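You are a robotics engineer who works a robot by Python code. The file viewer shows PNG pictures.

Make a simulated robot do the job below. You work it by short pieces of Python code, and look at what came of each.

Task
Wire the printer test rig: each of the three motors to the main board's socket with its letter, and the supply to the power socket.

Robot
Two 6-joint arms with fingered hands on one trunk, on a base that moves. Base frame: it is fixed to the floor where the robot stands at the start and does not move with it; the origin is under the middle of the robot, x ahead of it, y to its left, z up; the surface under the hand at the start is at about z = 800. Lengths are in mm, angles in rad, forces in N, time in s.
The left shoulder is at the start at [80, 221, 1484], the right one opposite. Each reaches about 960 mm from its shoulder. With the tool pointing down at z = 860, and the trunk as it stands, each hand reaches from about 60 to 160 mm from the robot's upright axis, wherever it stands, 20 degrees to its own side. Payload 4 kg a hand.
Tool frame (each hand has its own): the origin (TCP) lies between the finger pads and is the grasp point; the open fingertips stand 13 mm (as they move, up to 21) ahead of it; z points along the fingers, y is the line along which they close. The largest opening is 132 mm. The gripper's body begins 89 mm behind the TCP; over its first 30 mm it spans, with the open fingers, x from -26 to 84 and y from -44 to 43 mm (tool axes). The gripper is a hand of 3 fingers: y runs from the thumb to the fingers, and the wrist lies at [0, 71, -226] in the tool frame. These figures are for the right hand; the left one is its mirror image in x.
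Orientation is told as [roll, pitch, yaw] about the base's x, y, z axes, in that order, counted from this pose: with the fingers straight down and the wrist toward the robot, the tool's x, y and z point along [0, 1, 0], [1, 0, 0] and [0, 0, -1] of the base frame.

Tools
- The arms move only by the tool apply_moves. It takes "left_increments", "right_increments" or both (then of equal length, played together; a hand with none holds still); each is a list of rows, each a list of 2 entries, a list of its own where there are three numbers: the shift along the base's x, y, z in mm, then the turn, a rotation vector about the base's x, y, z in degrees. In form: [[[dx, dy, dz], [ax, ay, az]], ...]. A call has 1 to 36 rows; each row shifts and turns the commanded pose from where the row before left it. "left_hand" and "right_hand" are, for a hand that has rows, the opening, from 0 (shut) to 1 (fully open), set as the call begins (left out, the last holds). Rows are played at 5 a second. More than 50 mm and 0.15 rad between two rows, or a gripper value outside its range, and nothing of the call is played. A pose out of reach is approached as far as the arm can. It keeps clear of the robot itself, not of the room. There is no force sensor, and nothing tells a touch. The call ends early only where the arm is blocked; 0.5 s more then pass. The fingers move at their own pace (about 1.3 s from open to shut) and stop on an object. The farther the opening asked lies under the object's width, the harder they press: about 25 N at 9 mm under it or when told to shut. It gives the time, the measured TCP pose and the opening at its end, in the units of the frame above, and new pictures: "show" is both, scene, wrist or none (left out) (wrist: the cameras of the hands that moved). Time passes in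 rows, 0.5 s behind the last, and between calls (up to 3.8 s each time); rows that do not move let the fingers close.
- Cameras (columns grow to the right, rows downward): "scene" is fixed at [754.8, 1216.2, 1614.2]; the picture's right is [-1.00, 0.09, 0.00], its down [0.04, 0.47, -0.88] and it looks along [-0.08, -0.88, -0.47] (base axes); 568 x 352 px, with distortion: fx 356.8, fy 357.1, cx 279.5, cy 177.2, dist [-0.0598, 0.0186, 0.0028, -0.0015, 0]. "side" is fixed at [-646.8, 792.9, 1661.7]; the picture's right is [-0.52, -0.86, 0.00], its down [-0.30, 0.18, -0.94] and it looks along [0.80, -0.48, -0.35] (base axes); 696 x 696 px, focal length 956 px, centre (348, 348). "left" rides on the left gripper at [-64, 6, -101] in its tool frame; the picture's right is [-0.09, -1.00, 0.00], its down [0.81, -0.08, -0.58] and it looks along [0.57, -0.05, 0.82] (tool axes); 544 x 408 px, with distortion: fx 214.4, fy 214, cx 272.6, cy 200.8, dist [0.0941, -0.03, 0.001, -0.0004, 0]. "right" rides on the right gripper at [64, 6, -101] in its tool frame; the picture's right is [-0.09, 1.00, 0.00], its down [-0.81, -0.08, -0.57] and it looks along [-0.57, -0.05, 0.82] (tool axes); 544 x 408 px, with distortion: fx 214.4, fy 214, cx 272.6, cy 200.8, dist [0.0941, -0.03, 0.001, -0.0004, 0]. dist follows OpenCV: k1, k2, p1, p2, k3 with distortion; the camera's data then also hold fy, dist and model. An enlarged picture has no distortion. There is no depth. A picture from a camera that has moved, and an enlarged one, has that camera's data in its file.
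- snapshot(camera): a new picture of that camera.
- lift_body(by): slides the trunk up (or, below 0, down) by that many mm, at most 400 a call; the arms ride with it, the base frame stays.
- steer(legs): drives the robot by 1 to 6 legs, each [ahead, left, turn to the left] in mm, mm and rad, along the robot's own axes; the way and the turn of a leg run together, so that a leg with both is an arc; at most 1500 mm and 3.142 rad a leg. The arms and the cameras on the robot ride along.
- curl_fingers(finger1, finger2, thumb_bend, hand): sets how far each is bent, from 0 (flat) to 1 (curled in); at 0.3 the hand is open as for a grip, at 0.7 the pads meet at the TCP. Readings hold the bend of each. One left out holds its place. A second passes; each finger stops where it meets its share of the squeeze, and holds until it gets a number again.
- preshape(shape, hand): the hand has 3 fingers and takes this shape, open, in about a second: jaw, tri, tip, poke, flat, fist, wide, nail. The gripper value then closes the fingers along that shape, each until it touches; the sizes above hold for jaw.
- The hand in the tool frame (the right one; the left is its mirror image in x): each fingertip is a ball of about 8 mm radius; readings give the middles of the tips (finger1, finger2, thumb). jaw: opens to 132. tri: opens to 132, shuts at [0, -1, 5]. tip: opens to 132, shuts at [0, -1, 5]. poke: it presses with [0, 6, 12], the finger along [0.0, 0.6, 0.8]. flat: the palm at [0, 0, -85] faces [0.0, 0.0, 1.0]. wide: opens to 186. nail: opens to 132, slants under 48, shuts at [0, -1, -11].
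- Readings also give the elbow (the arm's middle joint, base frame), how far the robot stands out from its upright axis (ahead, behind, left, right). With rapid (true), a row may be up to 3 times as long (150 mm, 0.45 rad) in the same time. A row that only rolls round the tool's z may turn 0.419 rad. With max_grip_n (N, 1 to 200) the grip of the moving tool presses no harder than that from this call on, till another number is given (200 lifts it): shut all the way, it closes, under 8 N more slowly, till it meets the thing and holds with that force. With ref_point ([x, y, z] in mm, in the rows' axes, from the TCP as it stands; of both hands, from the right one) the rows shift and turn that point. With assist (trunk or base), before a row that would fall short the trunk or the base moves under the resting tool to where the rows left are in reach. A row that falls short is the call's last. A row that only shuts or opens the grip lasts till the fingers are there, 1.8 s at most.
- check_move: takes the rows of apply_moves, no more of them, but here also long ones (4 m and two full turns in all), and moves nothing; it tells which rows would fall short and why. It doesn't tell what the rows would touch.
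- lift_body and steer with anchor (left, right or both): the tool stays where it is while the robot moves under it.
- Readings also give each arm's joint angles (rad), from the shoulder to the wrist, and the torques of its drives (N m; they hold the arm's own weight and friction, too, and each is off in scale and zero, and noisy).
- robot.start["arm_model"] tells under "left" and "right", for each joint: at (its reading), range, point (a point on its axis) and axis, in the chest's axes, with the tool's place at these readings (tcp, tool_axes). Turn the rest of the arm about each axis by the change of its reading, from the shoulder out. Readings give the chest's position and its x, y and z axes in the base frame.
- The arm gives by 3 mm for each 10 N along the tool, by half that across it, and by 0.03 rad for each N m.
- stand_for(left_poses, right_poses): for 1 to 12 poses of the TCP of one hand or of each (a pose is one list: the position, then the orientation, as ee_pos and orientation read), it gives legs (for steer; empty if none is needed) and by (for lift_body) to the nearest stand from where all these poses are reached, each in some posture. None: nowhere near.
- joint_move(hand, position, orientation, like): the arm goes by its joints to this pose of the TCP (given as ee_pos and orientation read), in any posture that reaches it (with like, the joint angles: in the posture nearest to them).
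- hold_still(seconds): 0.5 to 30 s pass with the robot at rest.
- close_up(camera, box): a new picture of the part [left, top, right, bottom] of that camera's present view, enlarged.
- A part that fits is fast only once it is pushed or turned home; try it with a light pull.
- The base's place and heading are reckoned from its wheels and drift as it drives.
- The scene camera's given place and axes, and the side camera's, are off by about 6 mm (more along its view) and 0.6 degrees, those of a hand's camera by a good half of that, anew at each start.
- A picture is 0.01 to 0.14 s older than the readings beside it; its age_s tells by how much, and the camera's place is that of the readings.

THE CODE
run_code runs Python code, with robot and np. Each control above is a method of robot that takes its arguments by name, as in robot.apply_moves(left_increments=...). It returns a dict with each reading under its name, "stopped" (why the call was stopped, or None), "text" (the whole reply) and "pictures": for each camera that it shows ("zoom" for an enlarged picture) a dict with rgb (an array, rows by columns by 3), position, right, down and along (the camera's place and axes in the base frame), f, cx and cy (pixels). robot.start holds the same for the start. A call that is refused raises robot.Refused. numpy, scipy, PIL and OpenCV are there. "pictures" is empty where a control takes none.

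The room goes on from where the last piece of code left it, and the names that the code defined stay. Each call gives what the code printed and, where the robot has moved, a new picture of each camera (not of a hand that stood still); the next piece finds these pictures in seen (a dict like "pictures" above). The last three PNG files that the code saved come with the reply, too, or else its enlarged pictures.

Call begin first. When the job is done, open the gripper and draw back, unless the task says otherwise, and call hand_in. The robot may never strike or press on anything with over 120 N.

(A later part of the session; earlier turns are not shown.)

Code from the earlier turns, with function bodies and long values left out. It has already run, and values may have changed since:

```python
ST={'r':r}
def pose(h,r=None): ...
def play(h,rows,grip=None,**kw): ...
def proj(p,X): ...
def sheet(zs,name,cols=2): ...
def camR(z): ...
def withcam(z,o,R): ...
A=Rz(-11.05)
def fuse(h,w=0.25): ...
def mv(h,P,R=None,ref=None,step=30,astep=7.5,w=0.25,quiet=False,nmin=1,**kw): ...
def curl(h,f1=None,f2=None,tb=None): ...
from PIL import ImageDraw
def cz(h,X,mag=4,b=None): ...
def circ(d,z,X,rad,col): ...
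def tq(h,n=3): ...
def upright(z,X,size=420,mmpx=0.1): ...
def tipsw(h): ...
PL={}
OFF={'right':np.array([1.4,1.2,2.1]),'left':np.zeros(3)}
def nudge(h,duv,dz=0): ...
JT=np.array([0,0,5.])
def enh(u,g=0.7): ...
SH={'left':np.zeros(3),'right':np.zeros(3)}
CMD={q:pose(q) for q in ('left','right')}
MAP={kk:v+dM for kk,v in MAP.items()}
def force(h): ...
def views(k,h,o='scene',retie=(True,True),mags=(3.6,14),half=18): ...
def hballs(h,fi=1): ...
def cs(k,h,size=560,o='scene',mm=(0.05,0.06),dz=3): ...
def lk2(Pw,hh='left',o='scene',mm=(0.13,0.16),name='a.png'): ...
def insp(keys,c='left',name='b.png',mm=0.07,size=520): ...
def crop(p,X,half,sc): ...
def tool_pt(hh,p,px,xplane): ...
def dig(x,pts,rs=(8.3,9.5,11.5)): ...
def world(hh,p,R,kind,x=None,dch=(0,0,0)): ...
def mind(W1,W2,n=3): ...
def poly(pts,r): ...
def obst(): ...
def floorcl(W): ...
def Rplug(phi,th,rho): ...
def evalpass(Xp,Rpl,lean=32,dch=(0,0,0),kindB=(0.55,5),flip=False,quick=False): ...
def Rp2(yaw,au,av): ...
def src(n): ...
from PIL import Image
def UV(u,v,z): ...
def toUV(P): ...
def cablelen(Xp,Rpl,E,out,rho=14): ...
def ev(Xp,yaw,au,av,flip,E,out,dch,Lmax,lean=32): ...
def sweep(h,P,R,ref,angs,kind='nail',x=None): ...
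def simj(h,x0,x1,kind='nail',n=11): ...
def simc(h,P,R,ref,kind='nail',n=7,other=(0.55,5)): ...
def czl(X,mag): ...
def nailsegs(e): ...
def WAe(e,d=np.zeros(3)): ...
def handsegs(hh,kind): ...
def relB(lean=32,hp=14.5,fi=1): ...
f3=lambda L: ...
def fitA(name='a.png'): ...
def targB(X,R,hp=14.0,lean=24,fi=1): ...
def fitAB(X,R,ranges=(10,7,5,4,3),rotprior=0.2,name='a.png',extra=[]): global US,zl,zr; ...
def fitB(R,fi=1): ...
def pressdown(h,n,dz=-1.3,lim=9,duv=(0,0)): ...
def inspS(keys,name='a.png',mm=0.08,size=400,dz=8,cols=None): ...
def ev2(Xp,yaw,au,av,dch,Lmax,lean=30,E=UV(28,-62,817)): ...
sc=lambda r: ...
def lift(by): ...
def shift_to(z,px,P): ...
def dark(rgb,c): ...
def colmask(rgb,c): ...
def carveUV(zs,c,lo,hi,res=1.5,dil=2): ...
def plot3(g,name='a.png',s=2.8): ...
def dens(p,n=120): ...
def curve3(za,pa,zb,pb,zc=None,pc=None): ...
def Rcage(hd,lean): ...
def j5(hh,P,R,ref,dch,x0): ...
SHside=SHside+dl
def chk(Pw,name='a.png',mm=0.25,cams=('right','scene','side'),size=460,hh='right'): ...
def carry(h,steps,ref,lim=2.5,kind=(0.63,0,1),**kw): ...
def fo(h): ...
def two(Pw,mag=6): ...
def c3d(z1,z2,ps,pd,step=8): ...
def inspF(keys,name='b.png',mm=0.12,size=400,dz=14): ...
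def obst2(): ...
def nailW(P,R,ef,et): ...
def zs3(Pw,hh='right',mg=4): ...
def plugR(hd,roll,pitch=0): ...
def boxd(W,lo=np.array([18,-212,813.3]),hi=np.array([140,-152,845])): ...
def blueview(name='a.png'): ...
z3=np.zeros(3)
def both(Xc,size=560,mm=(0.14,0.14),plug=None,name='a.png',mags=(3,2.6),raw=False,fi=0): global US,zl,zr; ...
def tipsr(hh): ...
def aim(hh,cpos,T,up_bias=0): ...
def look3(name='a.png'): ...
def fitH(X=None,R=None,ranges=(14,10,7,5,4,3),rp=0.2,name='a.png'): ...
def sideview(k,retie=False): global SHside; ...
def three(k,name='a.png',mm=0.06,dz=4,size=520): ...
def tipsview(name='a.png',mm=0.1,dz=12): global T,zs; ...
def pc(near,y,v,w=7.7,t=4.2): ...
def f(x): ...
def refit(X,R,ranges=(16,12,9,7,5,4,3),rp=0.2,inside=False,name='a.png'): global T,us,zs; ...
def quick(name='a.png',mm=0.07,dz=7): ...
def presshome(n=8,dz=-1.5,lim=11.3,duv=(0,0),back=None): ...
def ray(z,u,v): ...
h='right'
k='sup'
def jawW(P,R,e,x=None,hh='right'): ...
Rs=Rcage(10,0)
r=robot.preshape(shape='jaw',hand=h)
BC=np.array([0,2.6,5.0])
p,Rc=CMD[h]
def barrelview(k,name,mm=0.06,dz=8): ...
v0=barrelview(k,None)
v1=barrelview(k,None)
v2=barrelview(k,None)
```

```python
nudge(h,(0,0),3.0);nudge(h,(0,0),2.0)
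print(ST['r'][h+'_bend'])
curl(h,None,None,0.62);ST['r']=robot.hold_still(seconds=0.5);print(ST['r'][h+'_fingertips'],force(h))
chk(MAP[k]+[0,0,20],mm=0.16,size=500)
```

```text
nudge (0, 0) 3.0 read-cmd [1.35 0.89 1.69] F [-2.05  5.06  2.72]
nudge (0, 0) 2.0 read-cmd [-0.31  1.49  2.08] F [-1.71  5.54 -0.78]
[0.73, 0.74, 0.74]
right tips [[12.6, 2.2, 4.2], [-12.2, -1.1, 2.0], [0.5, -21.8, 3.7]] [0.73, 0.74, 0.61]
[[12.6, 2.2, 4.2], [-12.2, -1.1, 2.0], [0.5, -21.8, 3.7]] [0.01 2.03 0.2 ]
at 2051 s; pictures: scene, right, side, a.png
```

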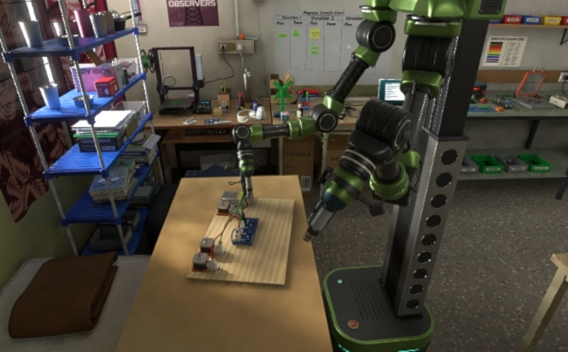

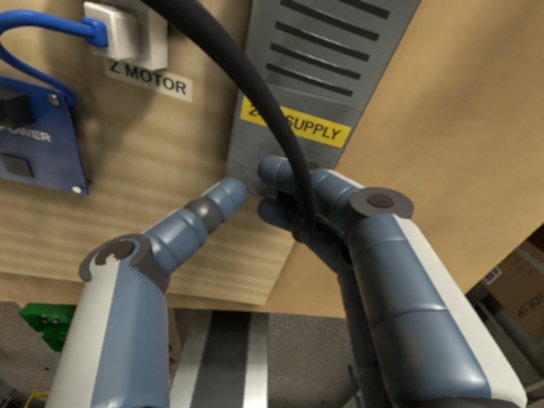

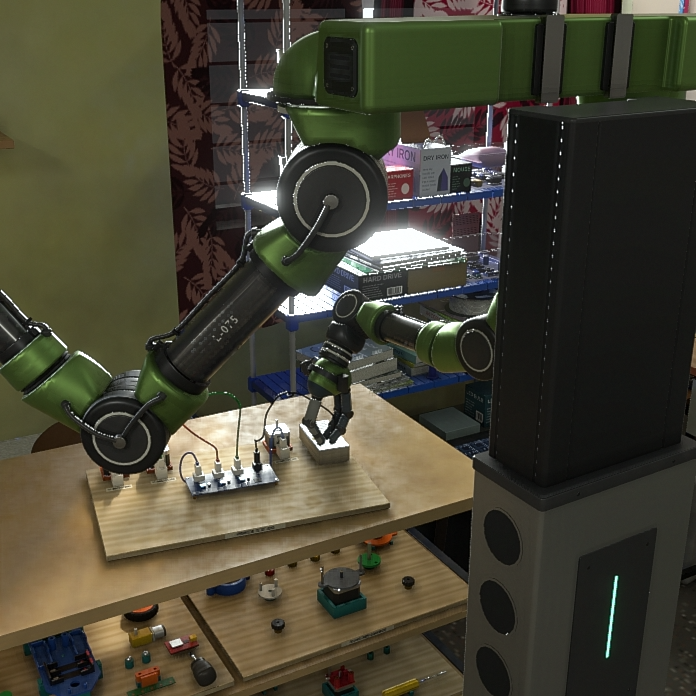

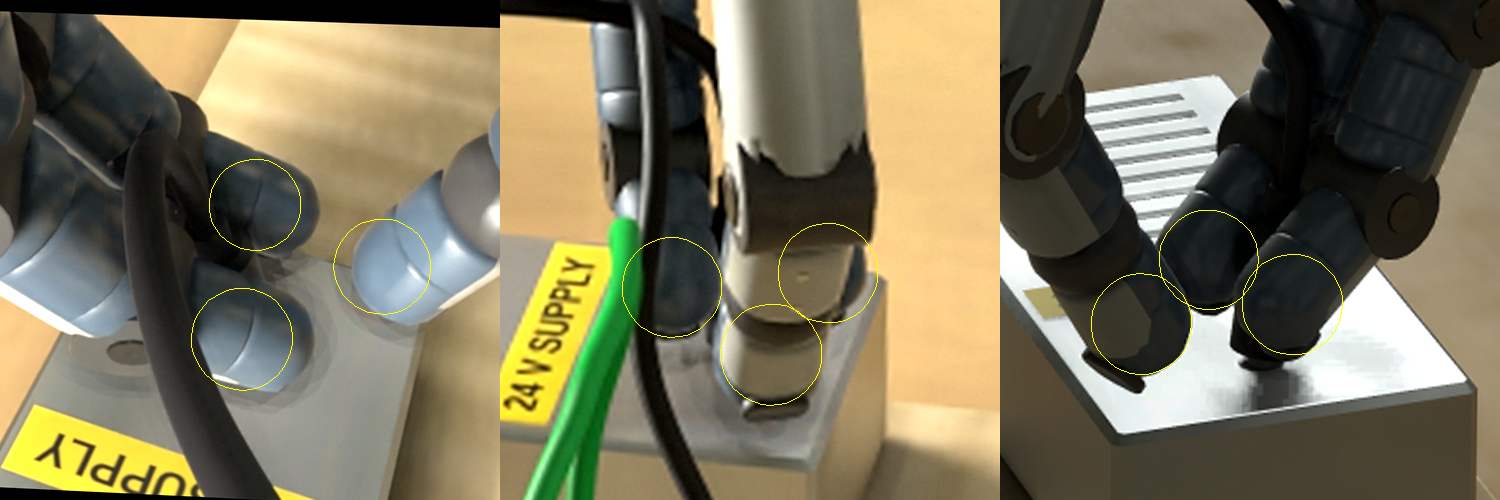

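```python
p,Rc=CMD[h];yu=A.T@Rc[:,1];xu=A.T@Rc[:,0];print(yu,xu)
for i in range(3): nudge(h,(-1.5*yu[0],-1.5*yu[1]),-0.6)
chk(MAP[k]+[0,0,20],mm=0.13,size=500,cams=('scene','side'))
```

```text
[ 0.36 -0.93  0.  ] [ 0.93  0.36 -0.  ]
nudge (np.float64(-0.5420299522976766), np.float64(1.3986430850287563)) -0.6 read-cmd [ 0.6  -0.77  1.38] F [0.36 0.59 2.29]
nudge (np.float64(-0.5420299522976766), np.float64(1.3986430850287563)) -0.6 read-cmd [ 1.01 -1.99  1.88] F [0.38 0.16 2.82]
nudge (np.float64(-0.5420299522976766), np.float64(1.3986430850287563)) -0.6 read-cmd [-0.56 -0.95  1.98] F [ 0.92 -0.49  4.24]
at 2053 s; pictures: scene, right, side, a.png
```

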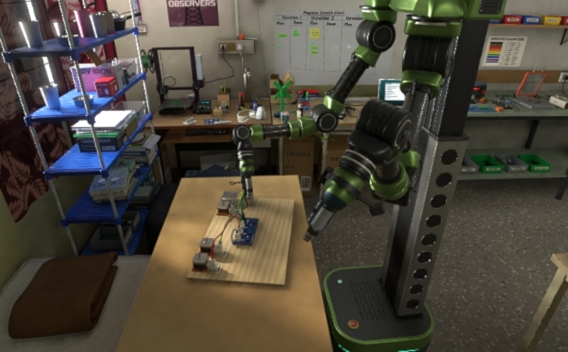

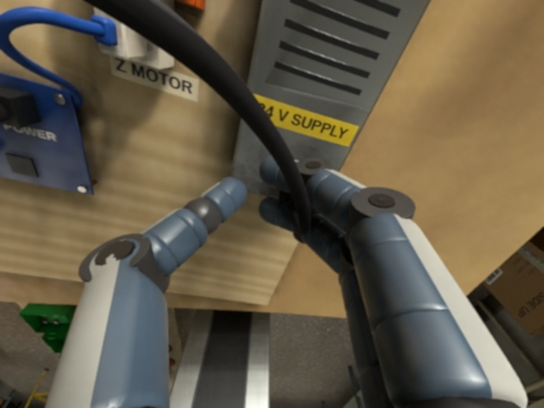

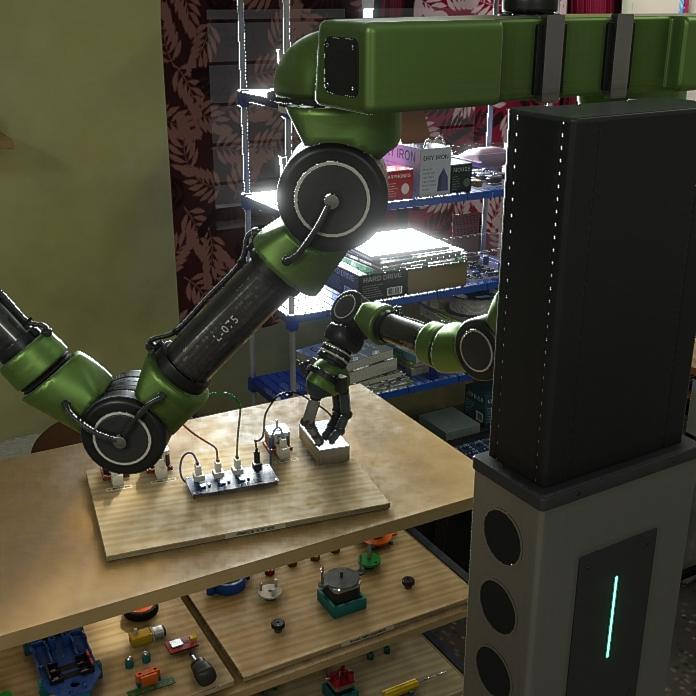

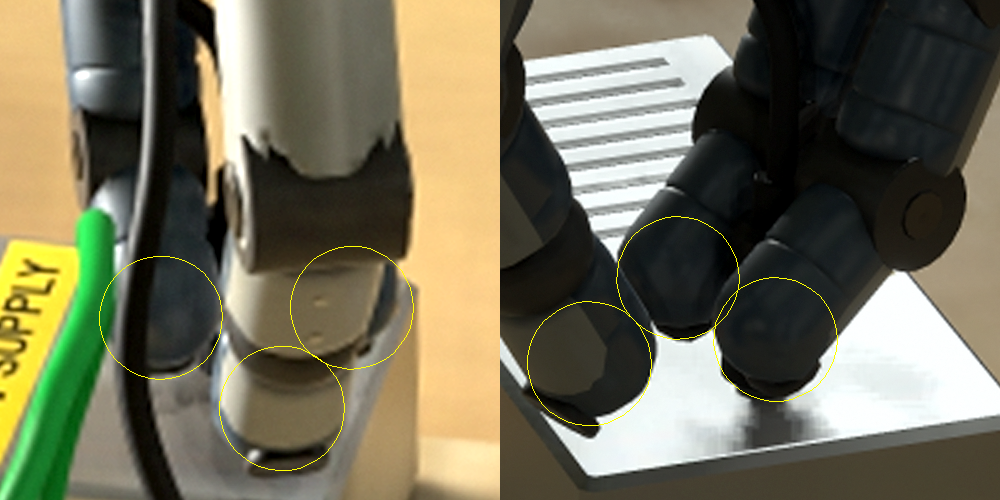

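```python
h='right';k='sup'
zs=quick('a.png',mm=0.08,dz=10)
print(force(h), CMD[h], [A.T@(t) for t in tipsw(h)], MAP['sup'], A.T@MAP['sup'])
barrelview('sup','b.png',mm=0.07,dz=12);
```

```text
[[12.3, 2.8, 3.4], [-12.2, -1.1, 2.0], [0.5, -21.8, 3.7]] [0.72, 0.74, 0.61]
[ 1.07 -0.4   3.11] (array([763.64, -34.49, 860.72]), array([[ 0.98,  0.17, -0.  ],
       [ 0.17, -0.98, -0.  ],
       [-0.  ,  0.  , -1.  ]])) [array([768.32, 115.96, 857.31]), array([744.07, 110.75, 858.73]), array([748.43, 134.64, 857.  ])] [764.77 -39.31 845.2 ] [757.9  109.62 845.2 ]
at 2054 s; pictures: scene, side, a.png, b.png
```

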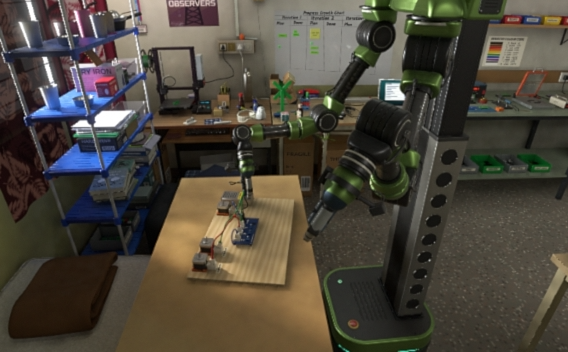

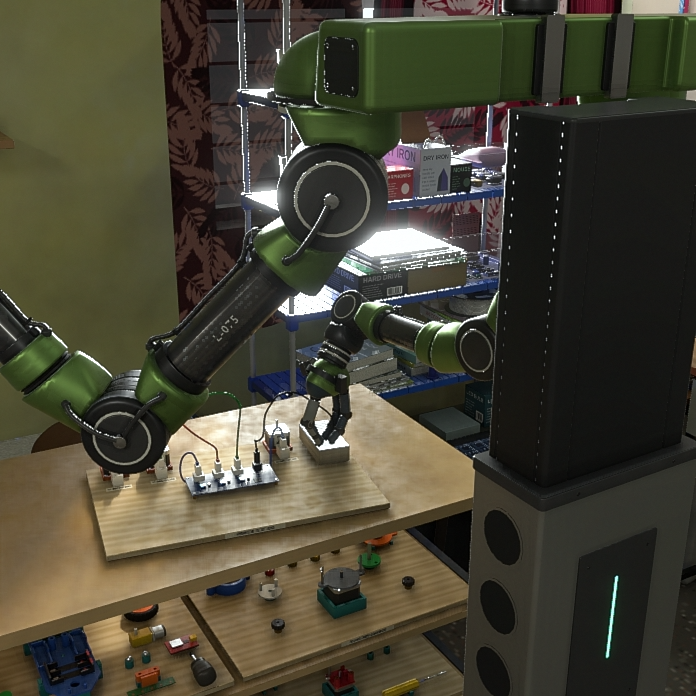

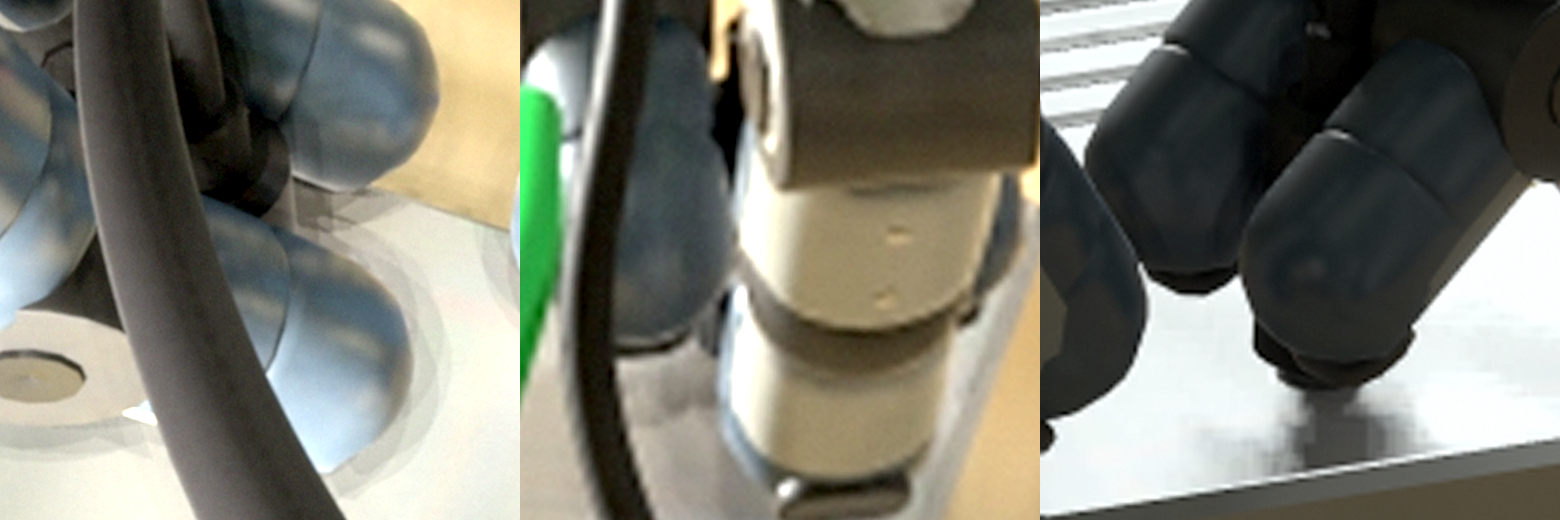

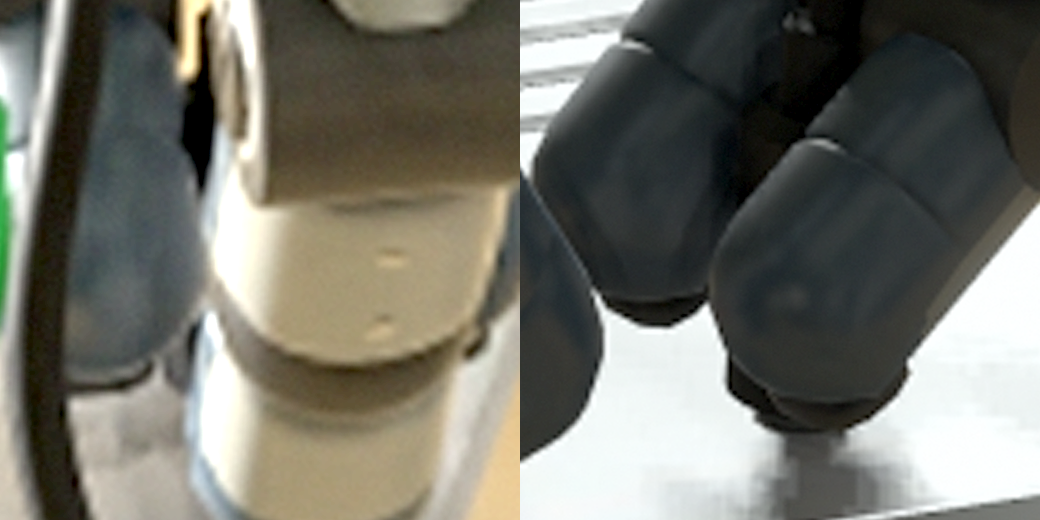

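```python
pressdown(h,4,dz=-0.8,lim=11)
zs=quick('a.png',mm=0.06,dz=6);print(force(h))
```

```text
nudge (0, 0) -0.8 read-cmd [-0.6  -0.75  2.78] F [ 0.76 -0.15  3.25]
nudge (0, 0) -0.8 read-cmd [-0.05 -0.95  3.38] F [ 0.27 -0.08  4.84]
nudge (0, 0) -0.8 read-cmd [ 0.05 -0.93  3.88] F [ 0.1  -0.37  5.96]
nudge (0, 0) -0.8 read-cmd [ 0.64 -0.31  4.98] F [ 0.18 -0.25  5.63]
[[12.3, 2.8, 3.4], [-12.1, -0.6, 1.9], [0.5, -21.8, 3.7]] [0.72, 0.74, 0.61]
[ 0.63 -0.21  5.76]
at 2056 s; pictures: scene, side, a.png
```

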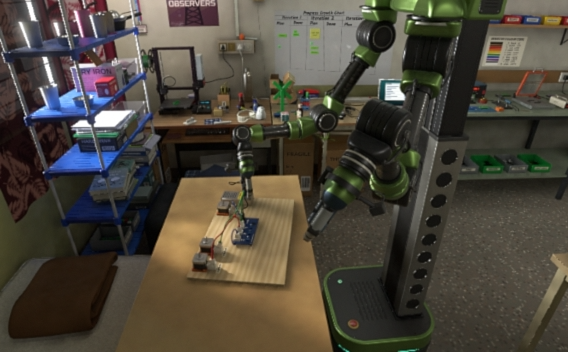

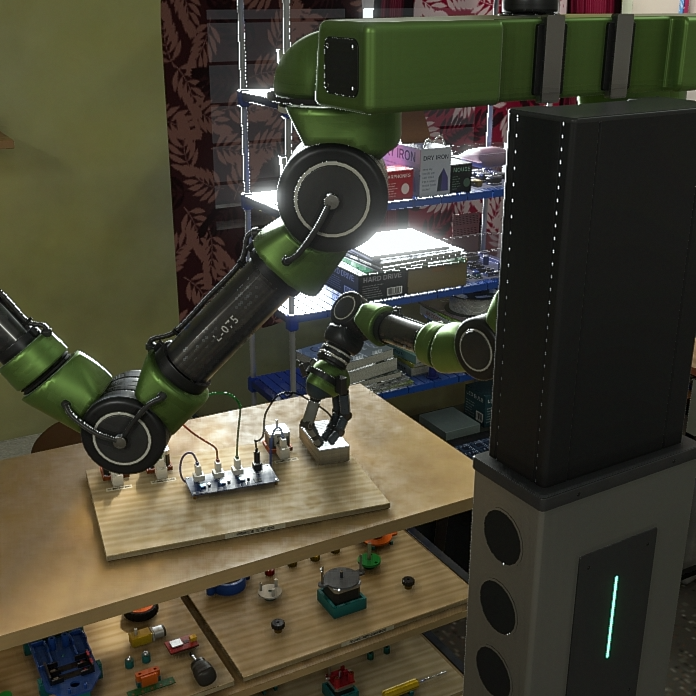

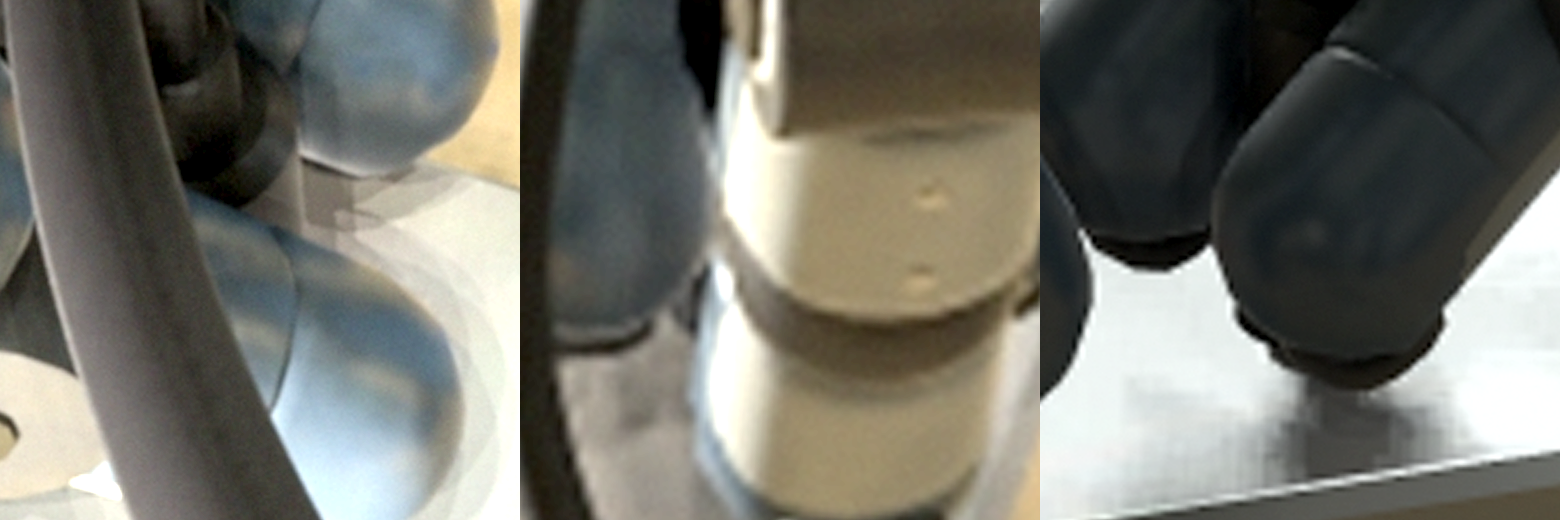

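```python
pressdown(h,6,dz=-1.1,lim=11)
zs=quick('a.png',mm=0.06,dz=6);print(force(h))
```

```text
nudge (0, 0) -1.1 read-cmd [0.15 0.62 4.38] F [ 0.64 -0.04  4.5 ]
nudge (0, 0) -1.1 read-cmd [-0.4  -0.21  4.48] F [ 0.46 -0.45  6.82]
nudge (0, 0) -1.1 read-cmd [-0.3  -0.19  5.28] F [ 0.53 -0.23  7.21]
nudge (0, 0) -1.1 read-cmd [ 0.01 -0.72  5.59] F [-0.54  1.03  9.73]
nudge (0, 0) -1.1 read-cmd [ 0.18 -1.06  6.59] F [-0.55 -1.22 11.84]
[[12.1, 2.4, 4.7], [-12.1, -0.6, 1.9], [-0.2, -23.0, 3.7]] [0.72, 0.74, 0.62]
[ 0.24 -1.68 12.24]
at 2059 s; pictures: scene, side, a.png
```

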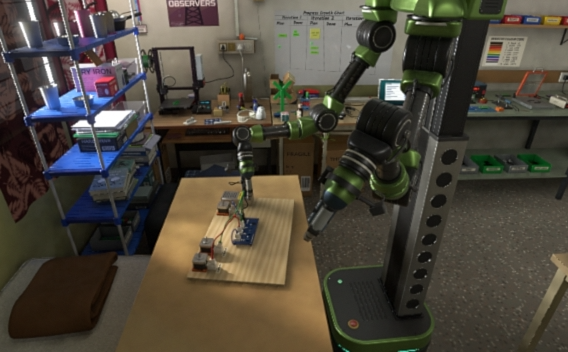

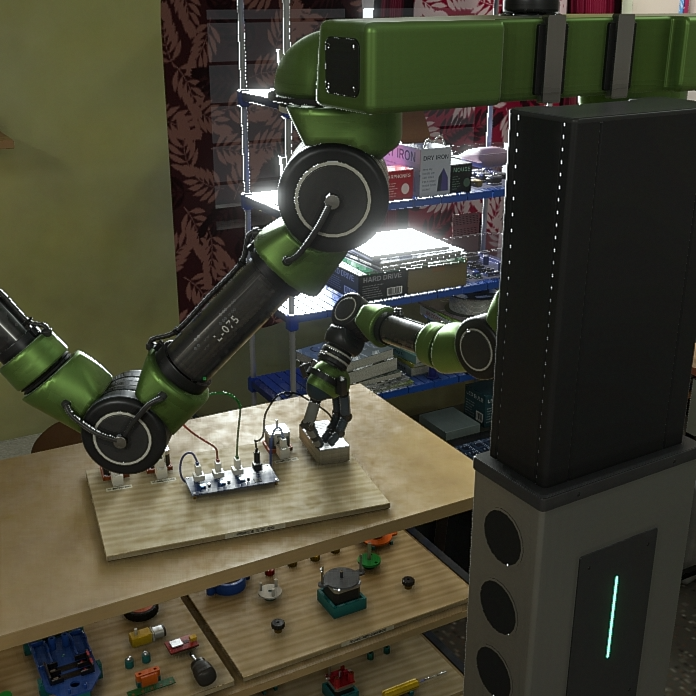

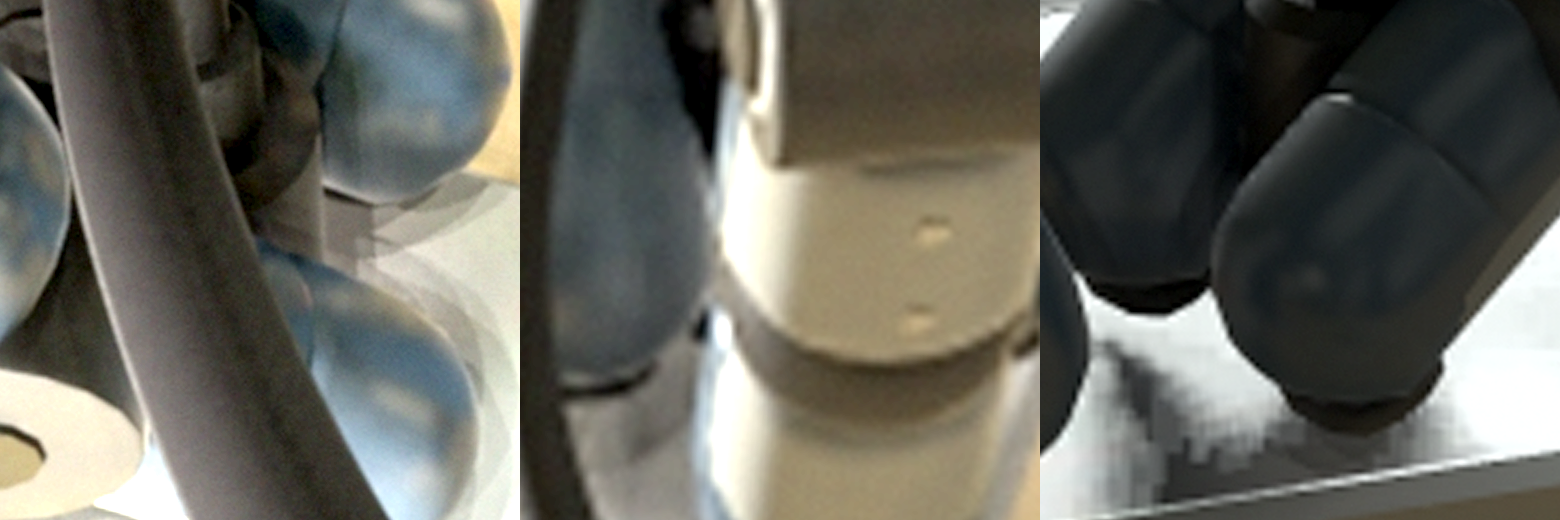

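```python
nudge(h,(0,0),2.5);nudge(h,(0,0),2.0);print(force(h))
zs=quick('a.png',mm=0.09,dz=12)
```

```text
nudge (0, 0) 2.5 read-cmd [ 0.17 -1.07  4.08] F [ 0.04 -0.3   7.06]
nudge (0, 0) 2.0 read-cmd [-0.35 -0.98  2.18] F [1.89 0.35 3.14]
[0.8  0.98 1.51]
[[12.1, 2.4, 4.7], [-12.1, -0.6, 1.9], [-0.2, -23.0, 3.7]] [0.72, 0.74, 0.61]
at 2061 s; pictures: scene, side, a.png
```

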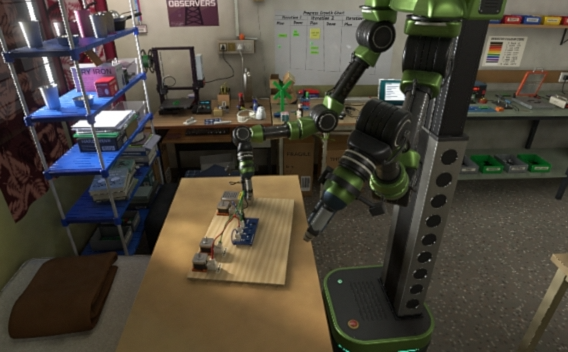

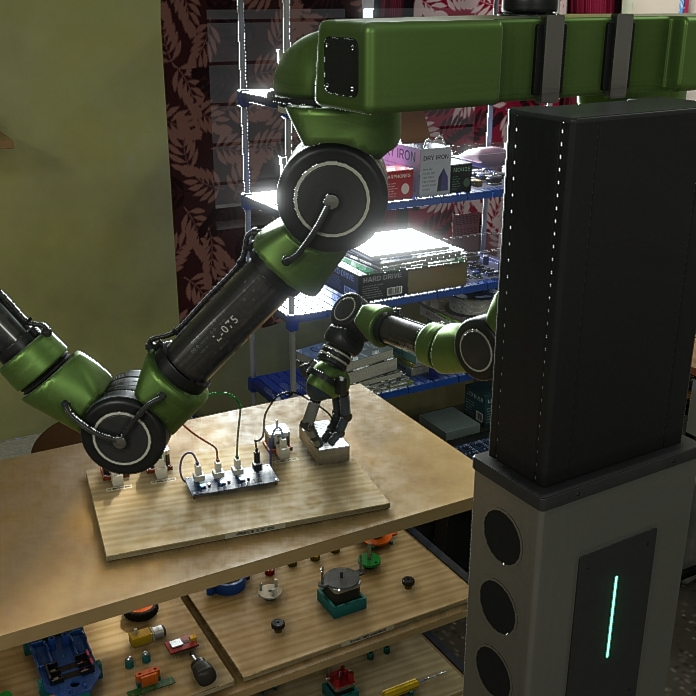

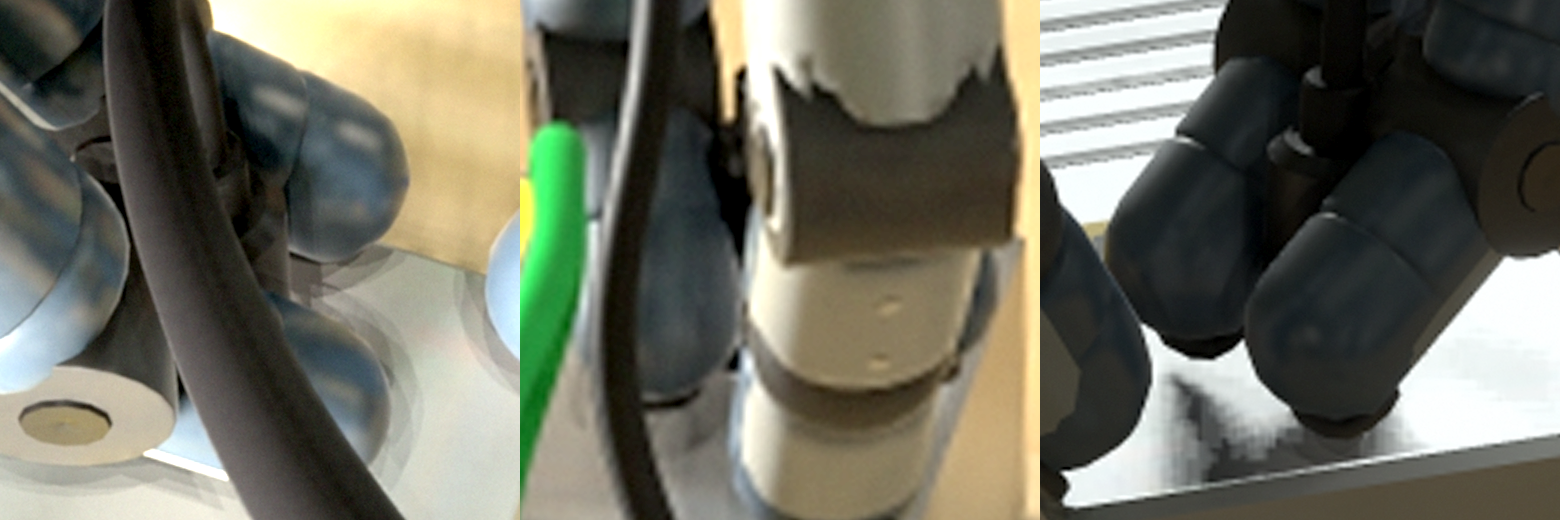

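```python
curl(h,f1=0.68);print(force(h));curl(h,f1=0.61);print(force(h))
zs=quick('a.png',mm=0.09,dz=12)
```

```text
right tips [[12.0, 8.5, 6.1], [-11.5, 1.2, 2.7], [0.4, -23.1, 3.8]] [0.69, 0.73, 0.62]
[0.13 4.24 2.14]
right tips [[12.6, 20.8, 5.8], [-12.2, -0.2, 3.2], [0.4, -23.1, 3.8]] [0.62, 0.74, 0.62]
[-1.24  1.82  3.39]
[[12.6, 20.8, 5.8], [-12.2, -0.2, 3.2], [0.4, -23.1, 3.8]] [0.62, 0.74, 0.62]
at 2066 s; pictures: scene, right, side, a.png
```

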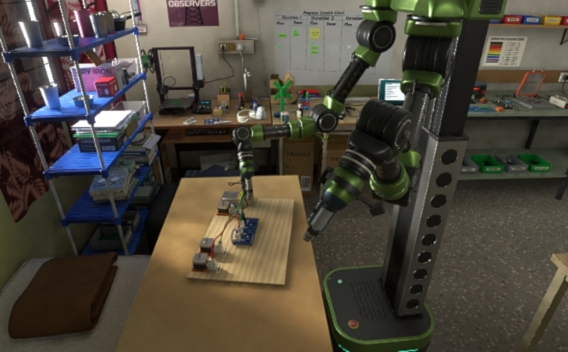

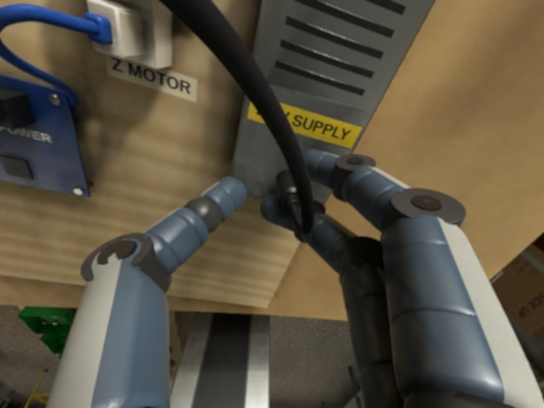

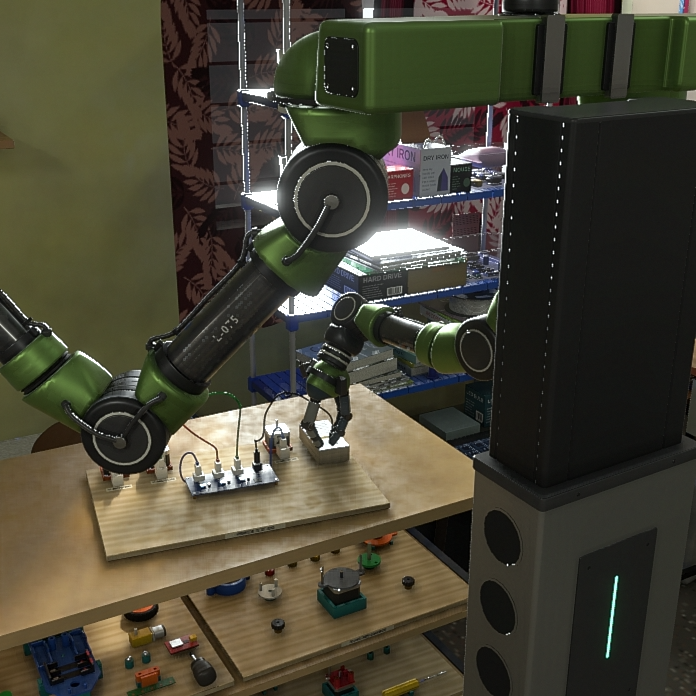

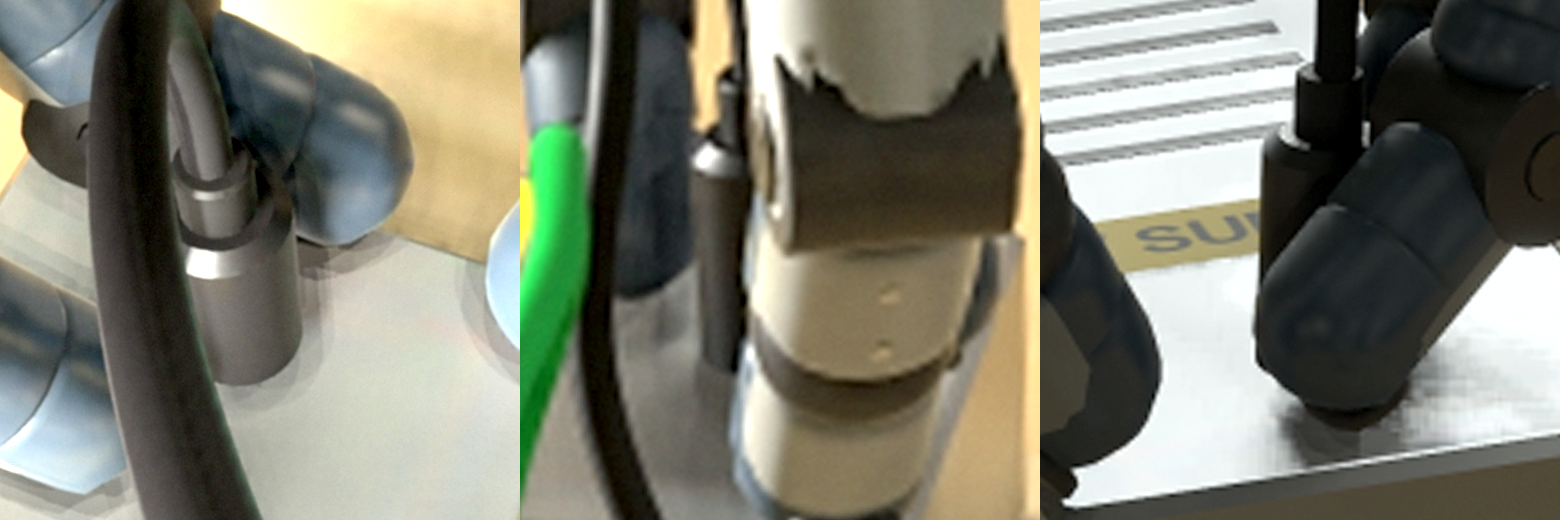

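```python
nudge(h,-3.0*np.array([0.93,0.36]),0.8)
curl(h,f2=0.61);print(force(h))
zs=quick('a.png',mm=0.07,dz=10)
```

```text
nudge [-2.79 -1.08] 0.8 read-cmd [ 1.23 -1.56  3.18] F [1.44 1.11 0.96]
right tips [[12.3, 22.6, 6.8], [-11.7, 22.5, 4.8], [0.4, -23.1, 3.8]] [0.61, 0.62, 0.62]
[ 0.38  0.3  -0.12]
[[12.3, 22.6, 6.8], [-11.7, 22.5, 4.8], [0.4, -23.1, 3.8]] [0.61, 0.62, 0.62]
at 2069 s; pictures: scene, right, side, a.png
```

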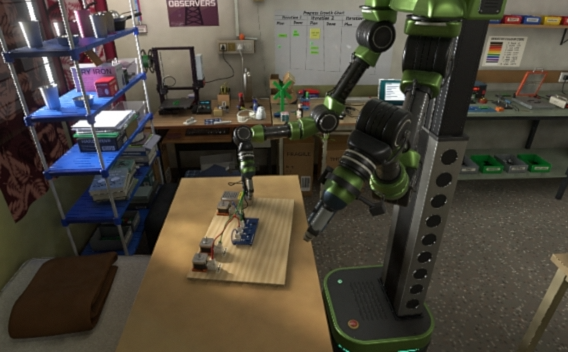

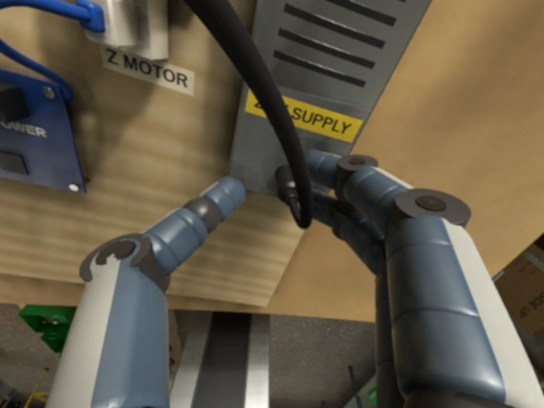

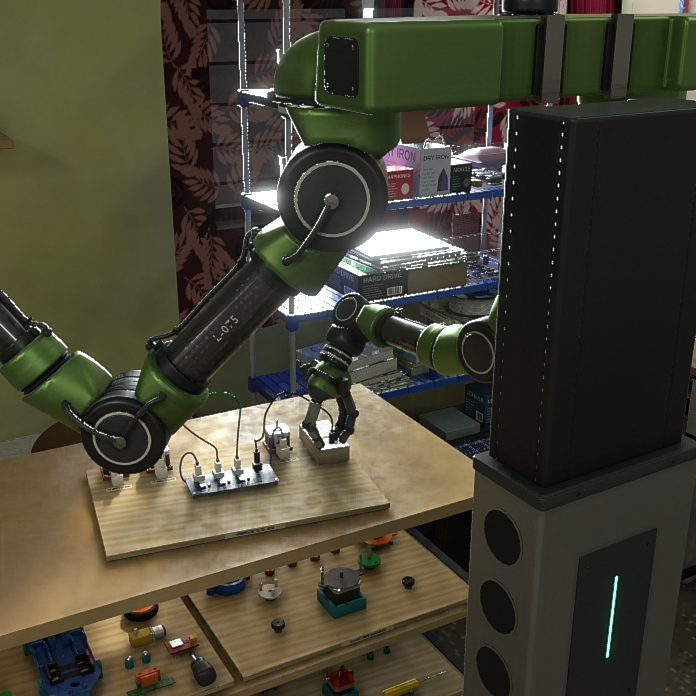

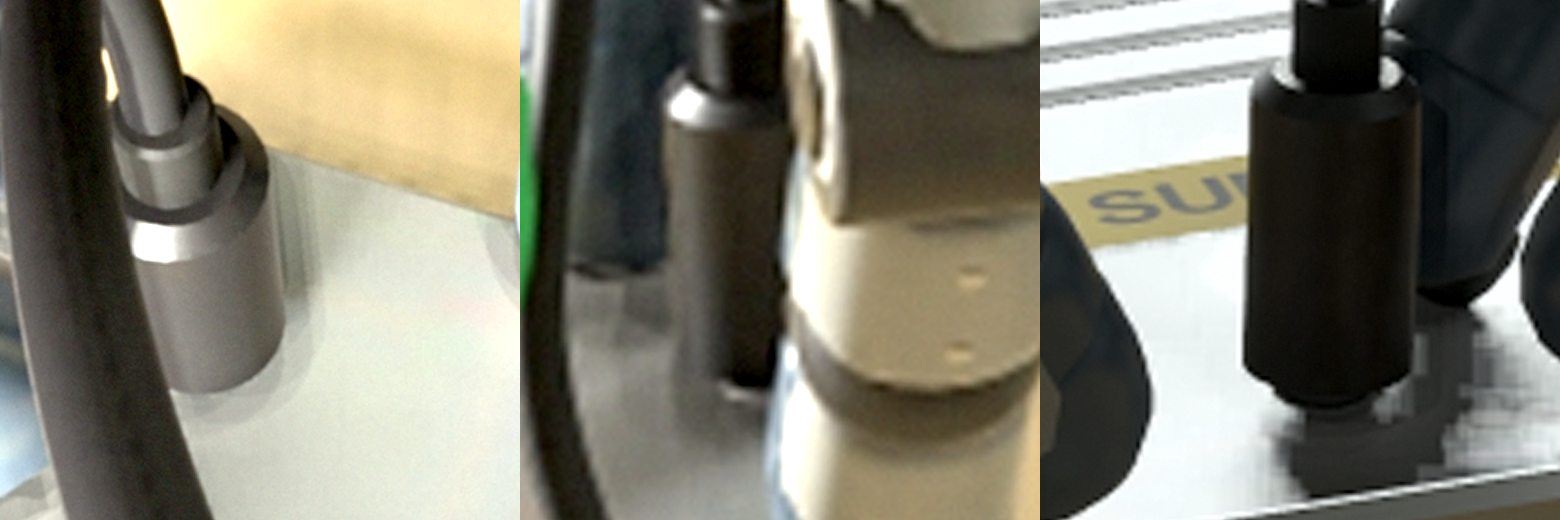

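```python
o=barrelview('sup',None,mm=0.04,dz=3)+barrelview('bP',None,mm=0.04,dz=3)
sheet([o[1],o[3],o[0],o[2]],'a.png',2)
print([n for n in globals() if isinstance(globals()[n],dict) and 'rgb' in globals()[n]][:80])
```

```text
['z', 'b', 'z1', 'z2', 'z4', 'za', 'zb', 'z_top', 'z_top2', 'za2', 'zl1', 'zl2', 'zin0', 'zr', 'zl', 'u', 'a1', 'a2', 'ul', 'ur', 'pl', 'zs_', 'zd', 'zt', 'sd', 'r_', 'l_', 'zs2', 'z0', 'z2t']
at 2069 s; pictures: a.png
```

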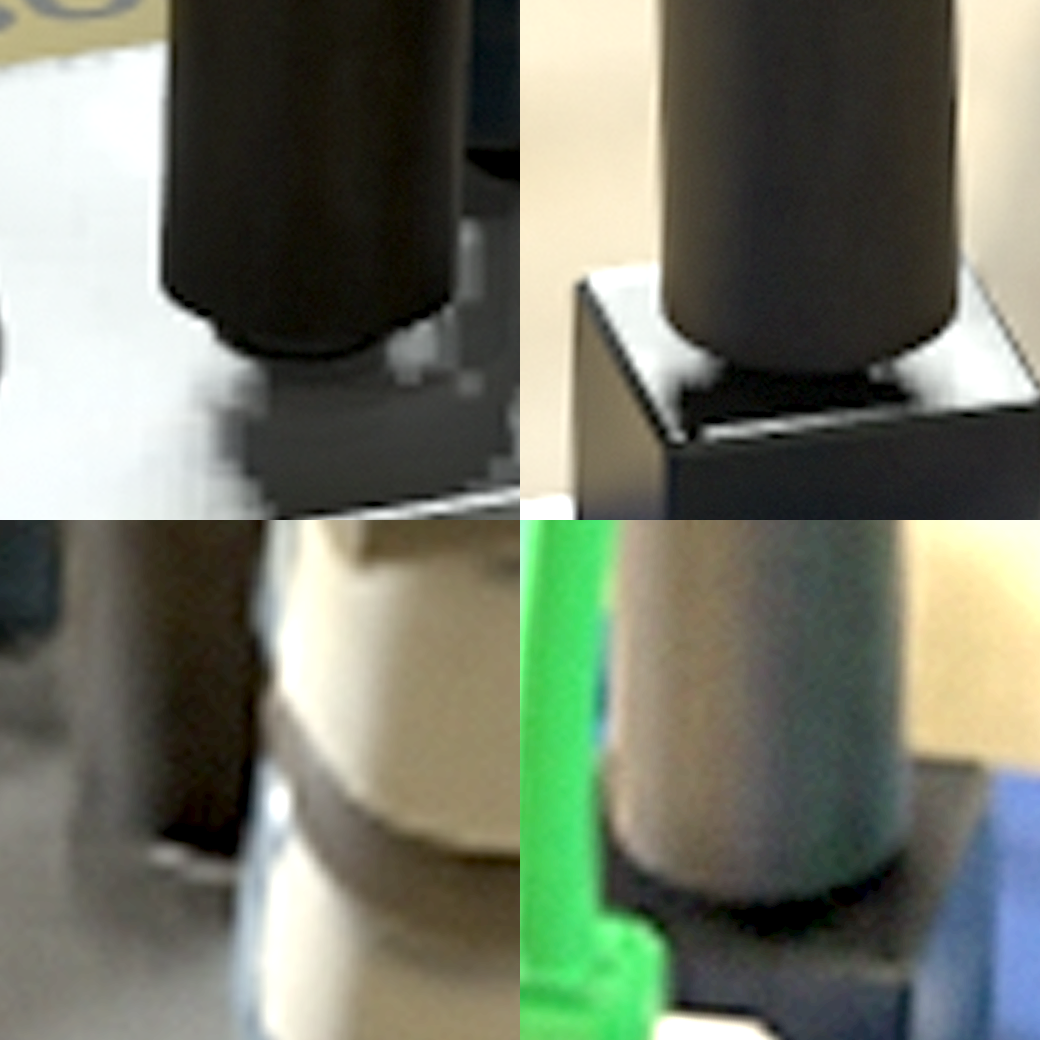

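```python
print(pose(h)[0]-CMD[h][0])
nudge(h,2.5*np.array([0.93,0.36]),16)
def bmodel(B,name='a.png',mm=0.11,dz=16,size=520,dzs=None):
    zs=views(k,h,retie=(False,False))+[sideview(k)];p,Rc=pose(h);T=[p+Rc@np.array(t) for t in ST['r'][h+'_fingertips']];ims=[];t=np.linspace(0,2*np.pi,40)
    for z in zs:
        u=upright(z,MAP[k]+[0,0,dz],size,mm);im=Image.fromarray(enh(u,0.7));d=ImageDraw.Draw(im)
        for i in range(3):circ(d,u,T[i],8,(0,255,0))
        for r_,zz in ((5.75,2.0),(5.75,21.5),(3.2,28.5)):
            d.line([tuple(q) for q in proj(u,B+np.c_[r_*np.cos(t),r_*np.sin(t),0*t+zz])],fill=(255,60,60))
        ims.append(np.array(im))
    sheet(ims,name,3);print('barrel base in tool',Rc.T@(B-p));return zs
B=MAP['sup']+[1.8,-3.4,0]
zs=bmodel(B);print(SH)
```

```text
[ 0.61 -1.69  3.48]
nudge [2.33 0.9 ] 16 read-cmd [-0.5  -1.33  0.67] F [ 0.2   0.71 -2.24]
barrel base in tool [ 2.96  7.54 28.79]
{'left': array([ 3.35,  0.17, -0.76]), 'right': array([-0.97, -0.31, -0.72]), 'scene': array([-2.67, 12.26, -5.97])}
at 2070 s; pictures: scene, right, side, a.png
```

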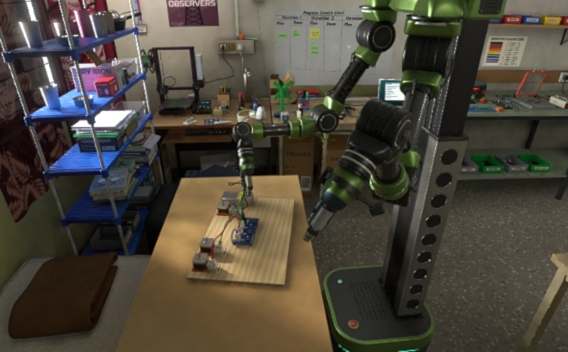

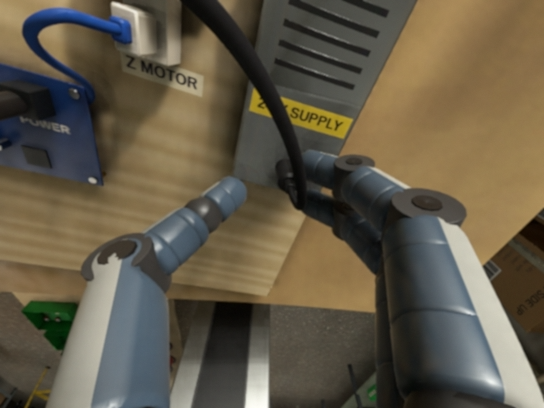

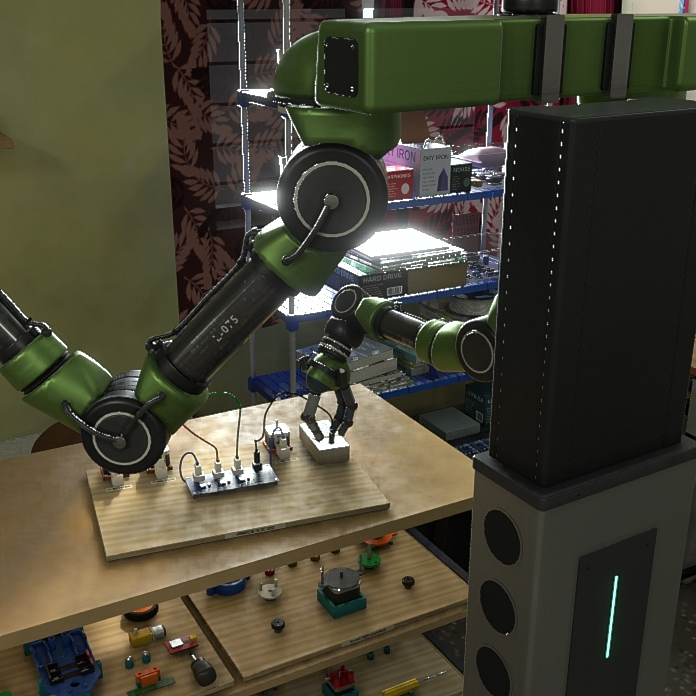

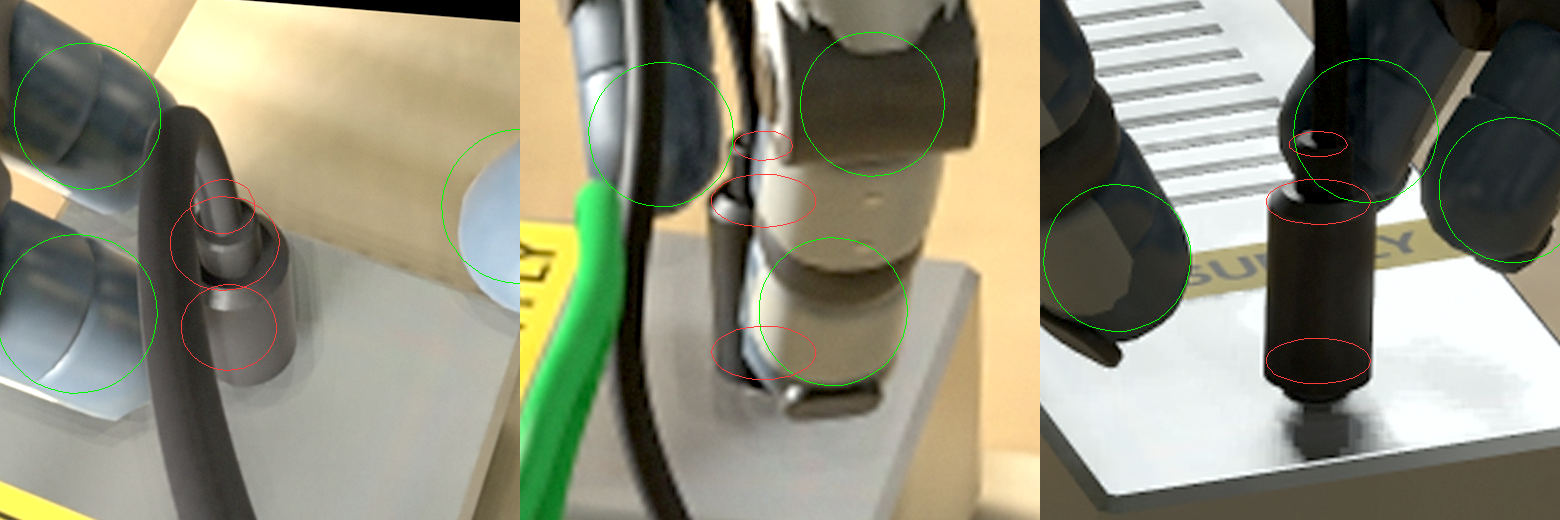

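```python
Rc=CMD[h][1];d=A.T@(Rc@np.array([8.0,6.0,0]));nudge(h,d[:2],5.5)
curl(h,f1=0.58,f2=0.655,tb=0.675)
zs=bmodel(B,mm=0.09,dz=20)
```

```text
nudge [ 9.63 -2.7 ] 5.5 read-cmd [-0.7  -0.44  0.37] F [-0.18  0.28  1.13]
right tips [[11.9, 28.8, 4.9], [-11.8, 17.1, 4.7], [0.0, -14.1, 3.3]] [0.57, 0.65, 0.67]
barrel base in tool [-5.05  2.36 34.11]
at 2072 s; pictures: scene, right, side, a.png
```

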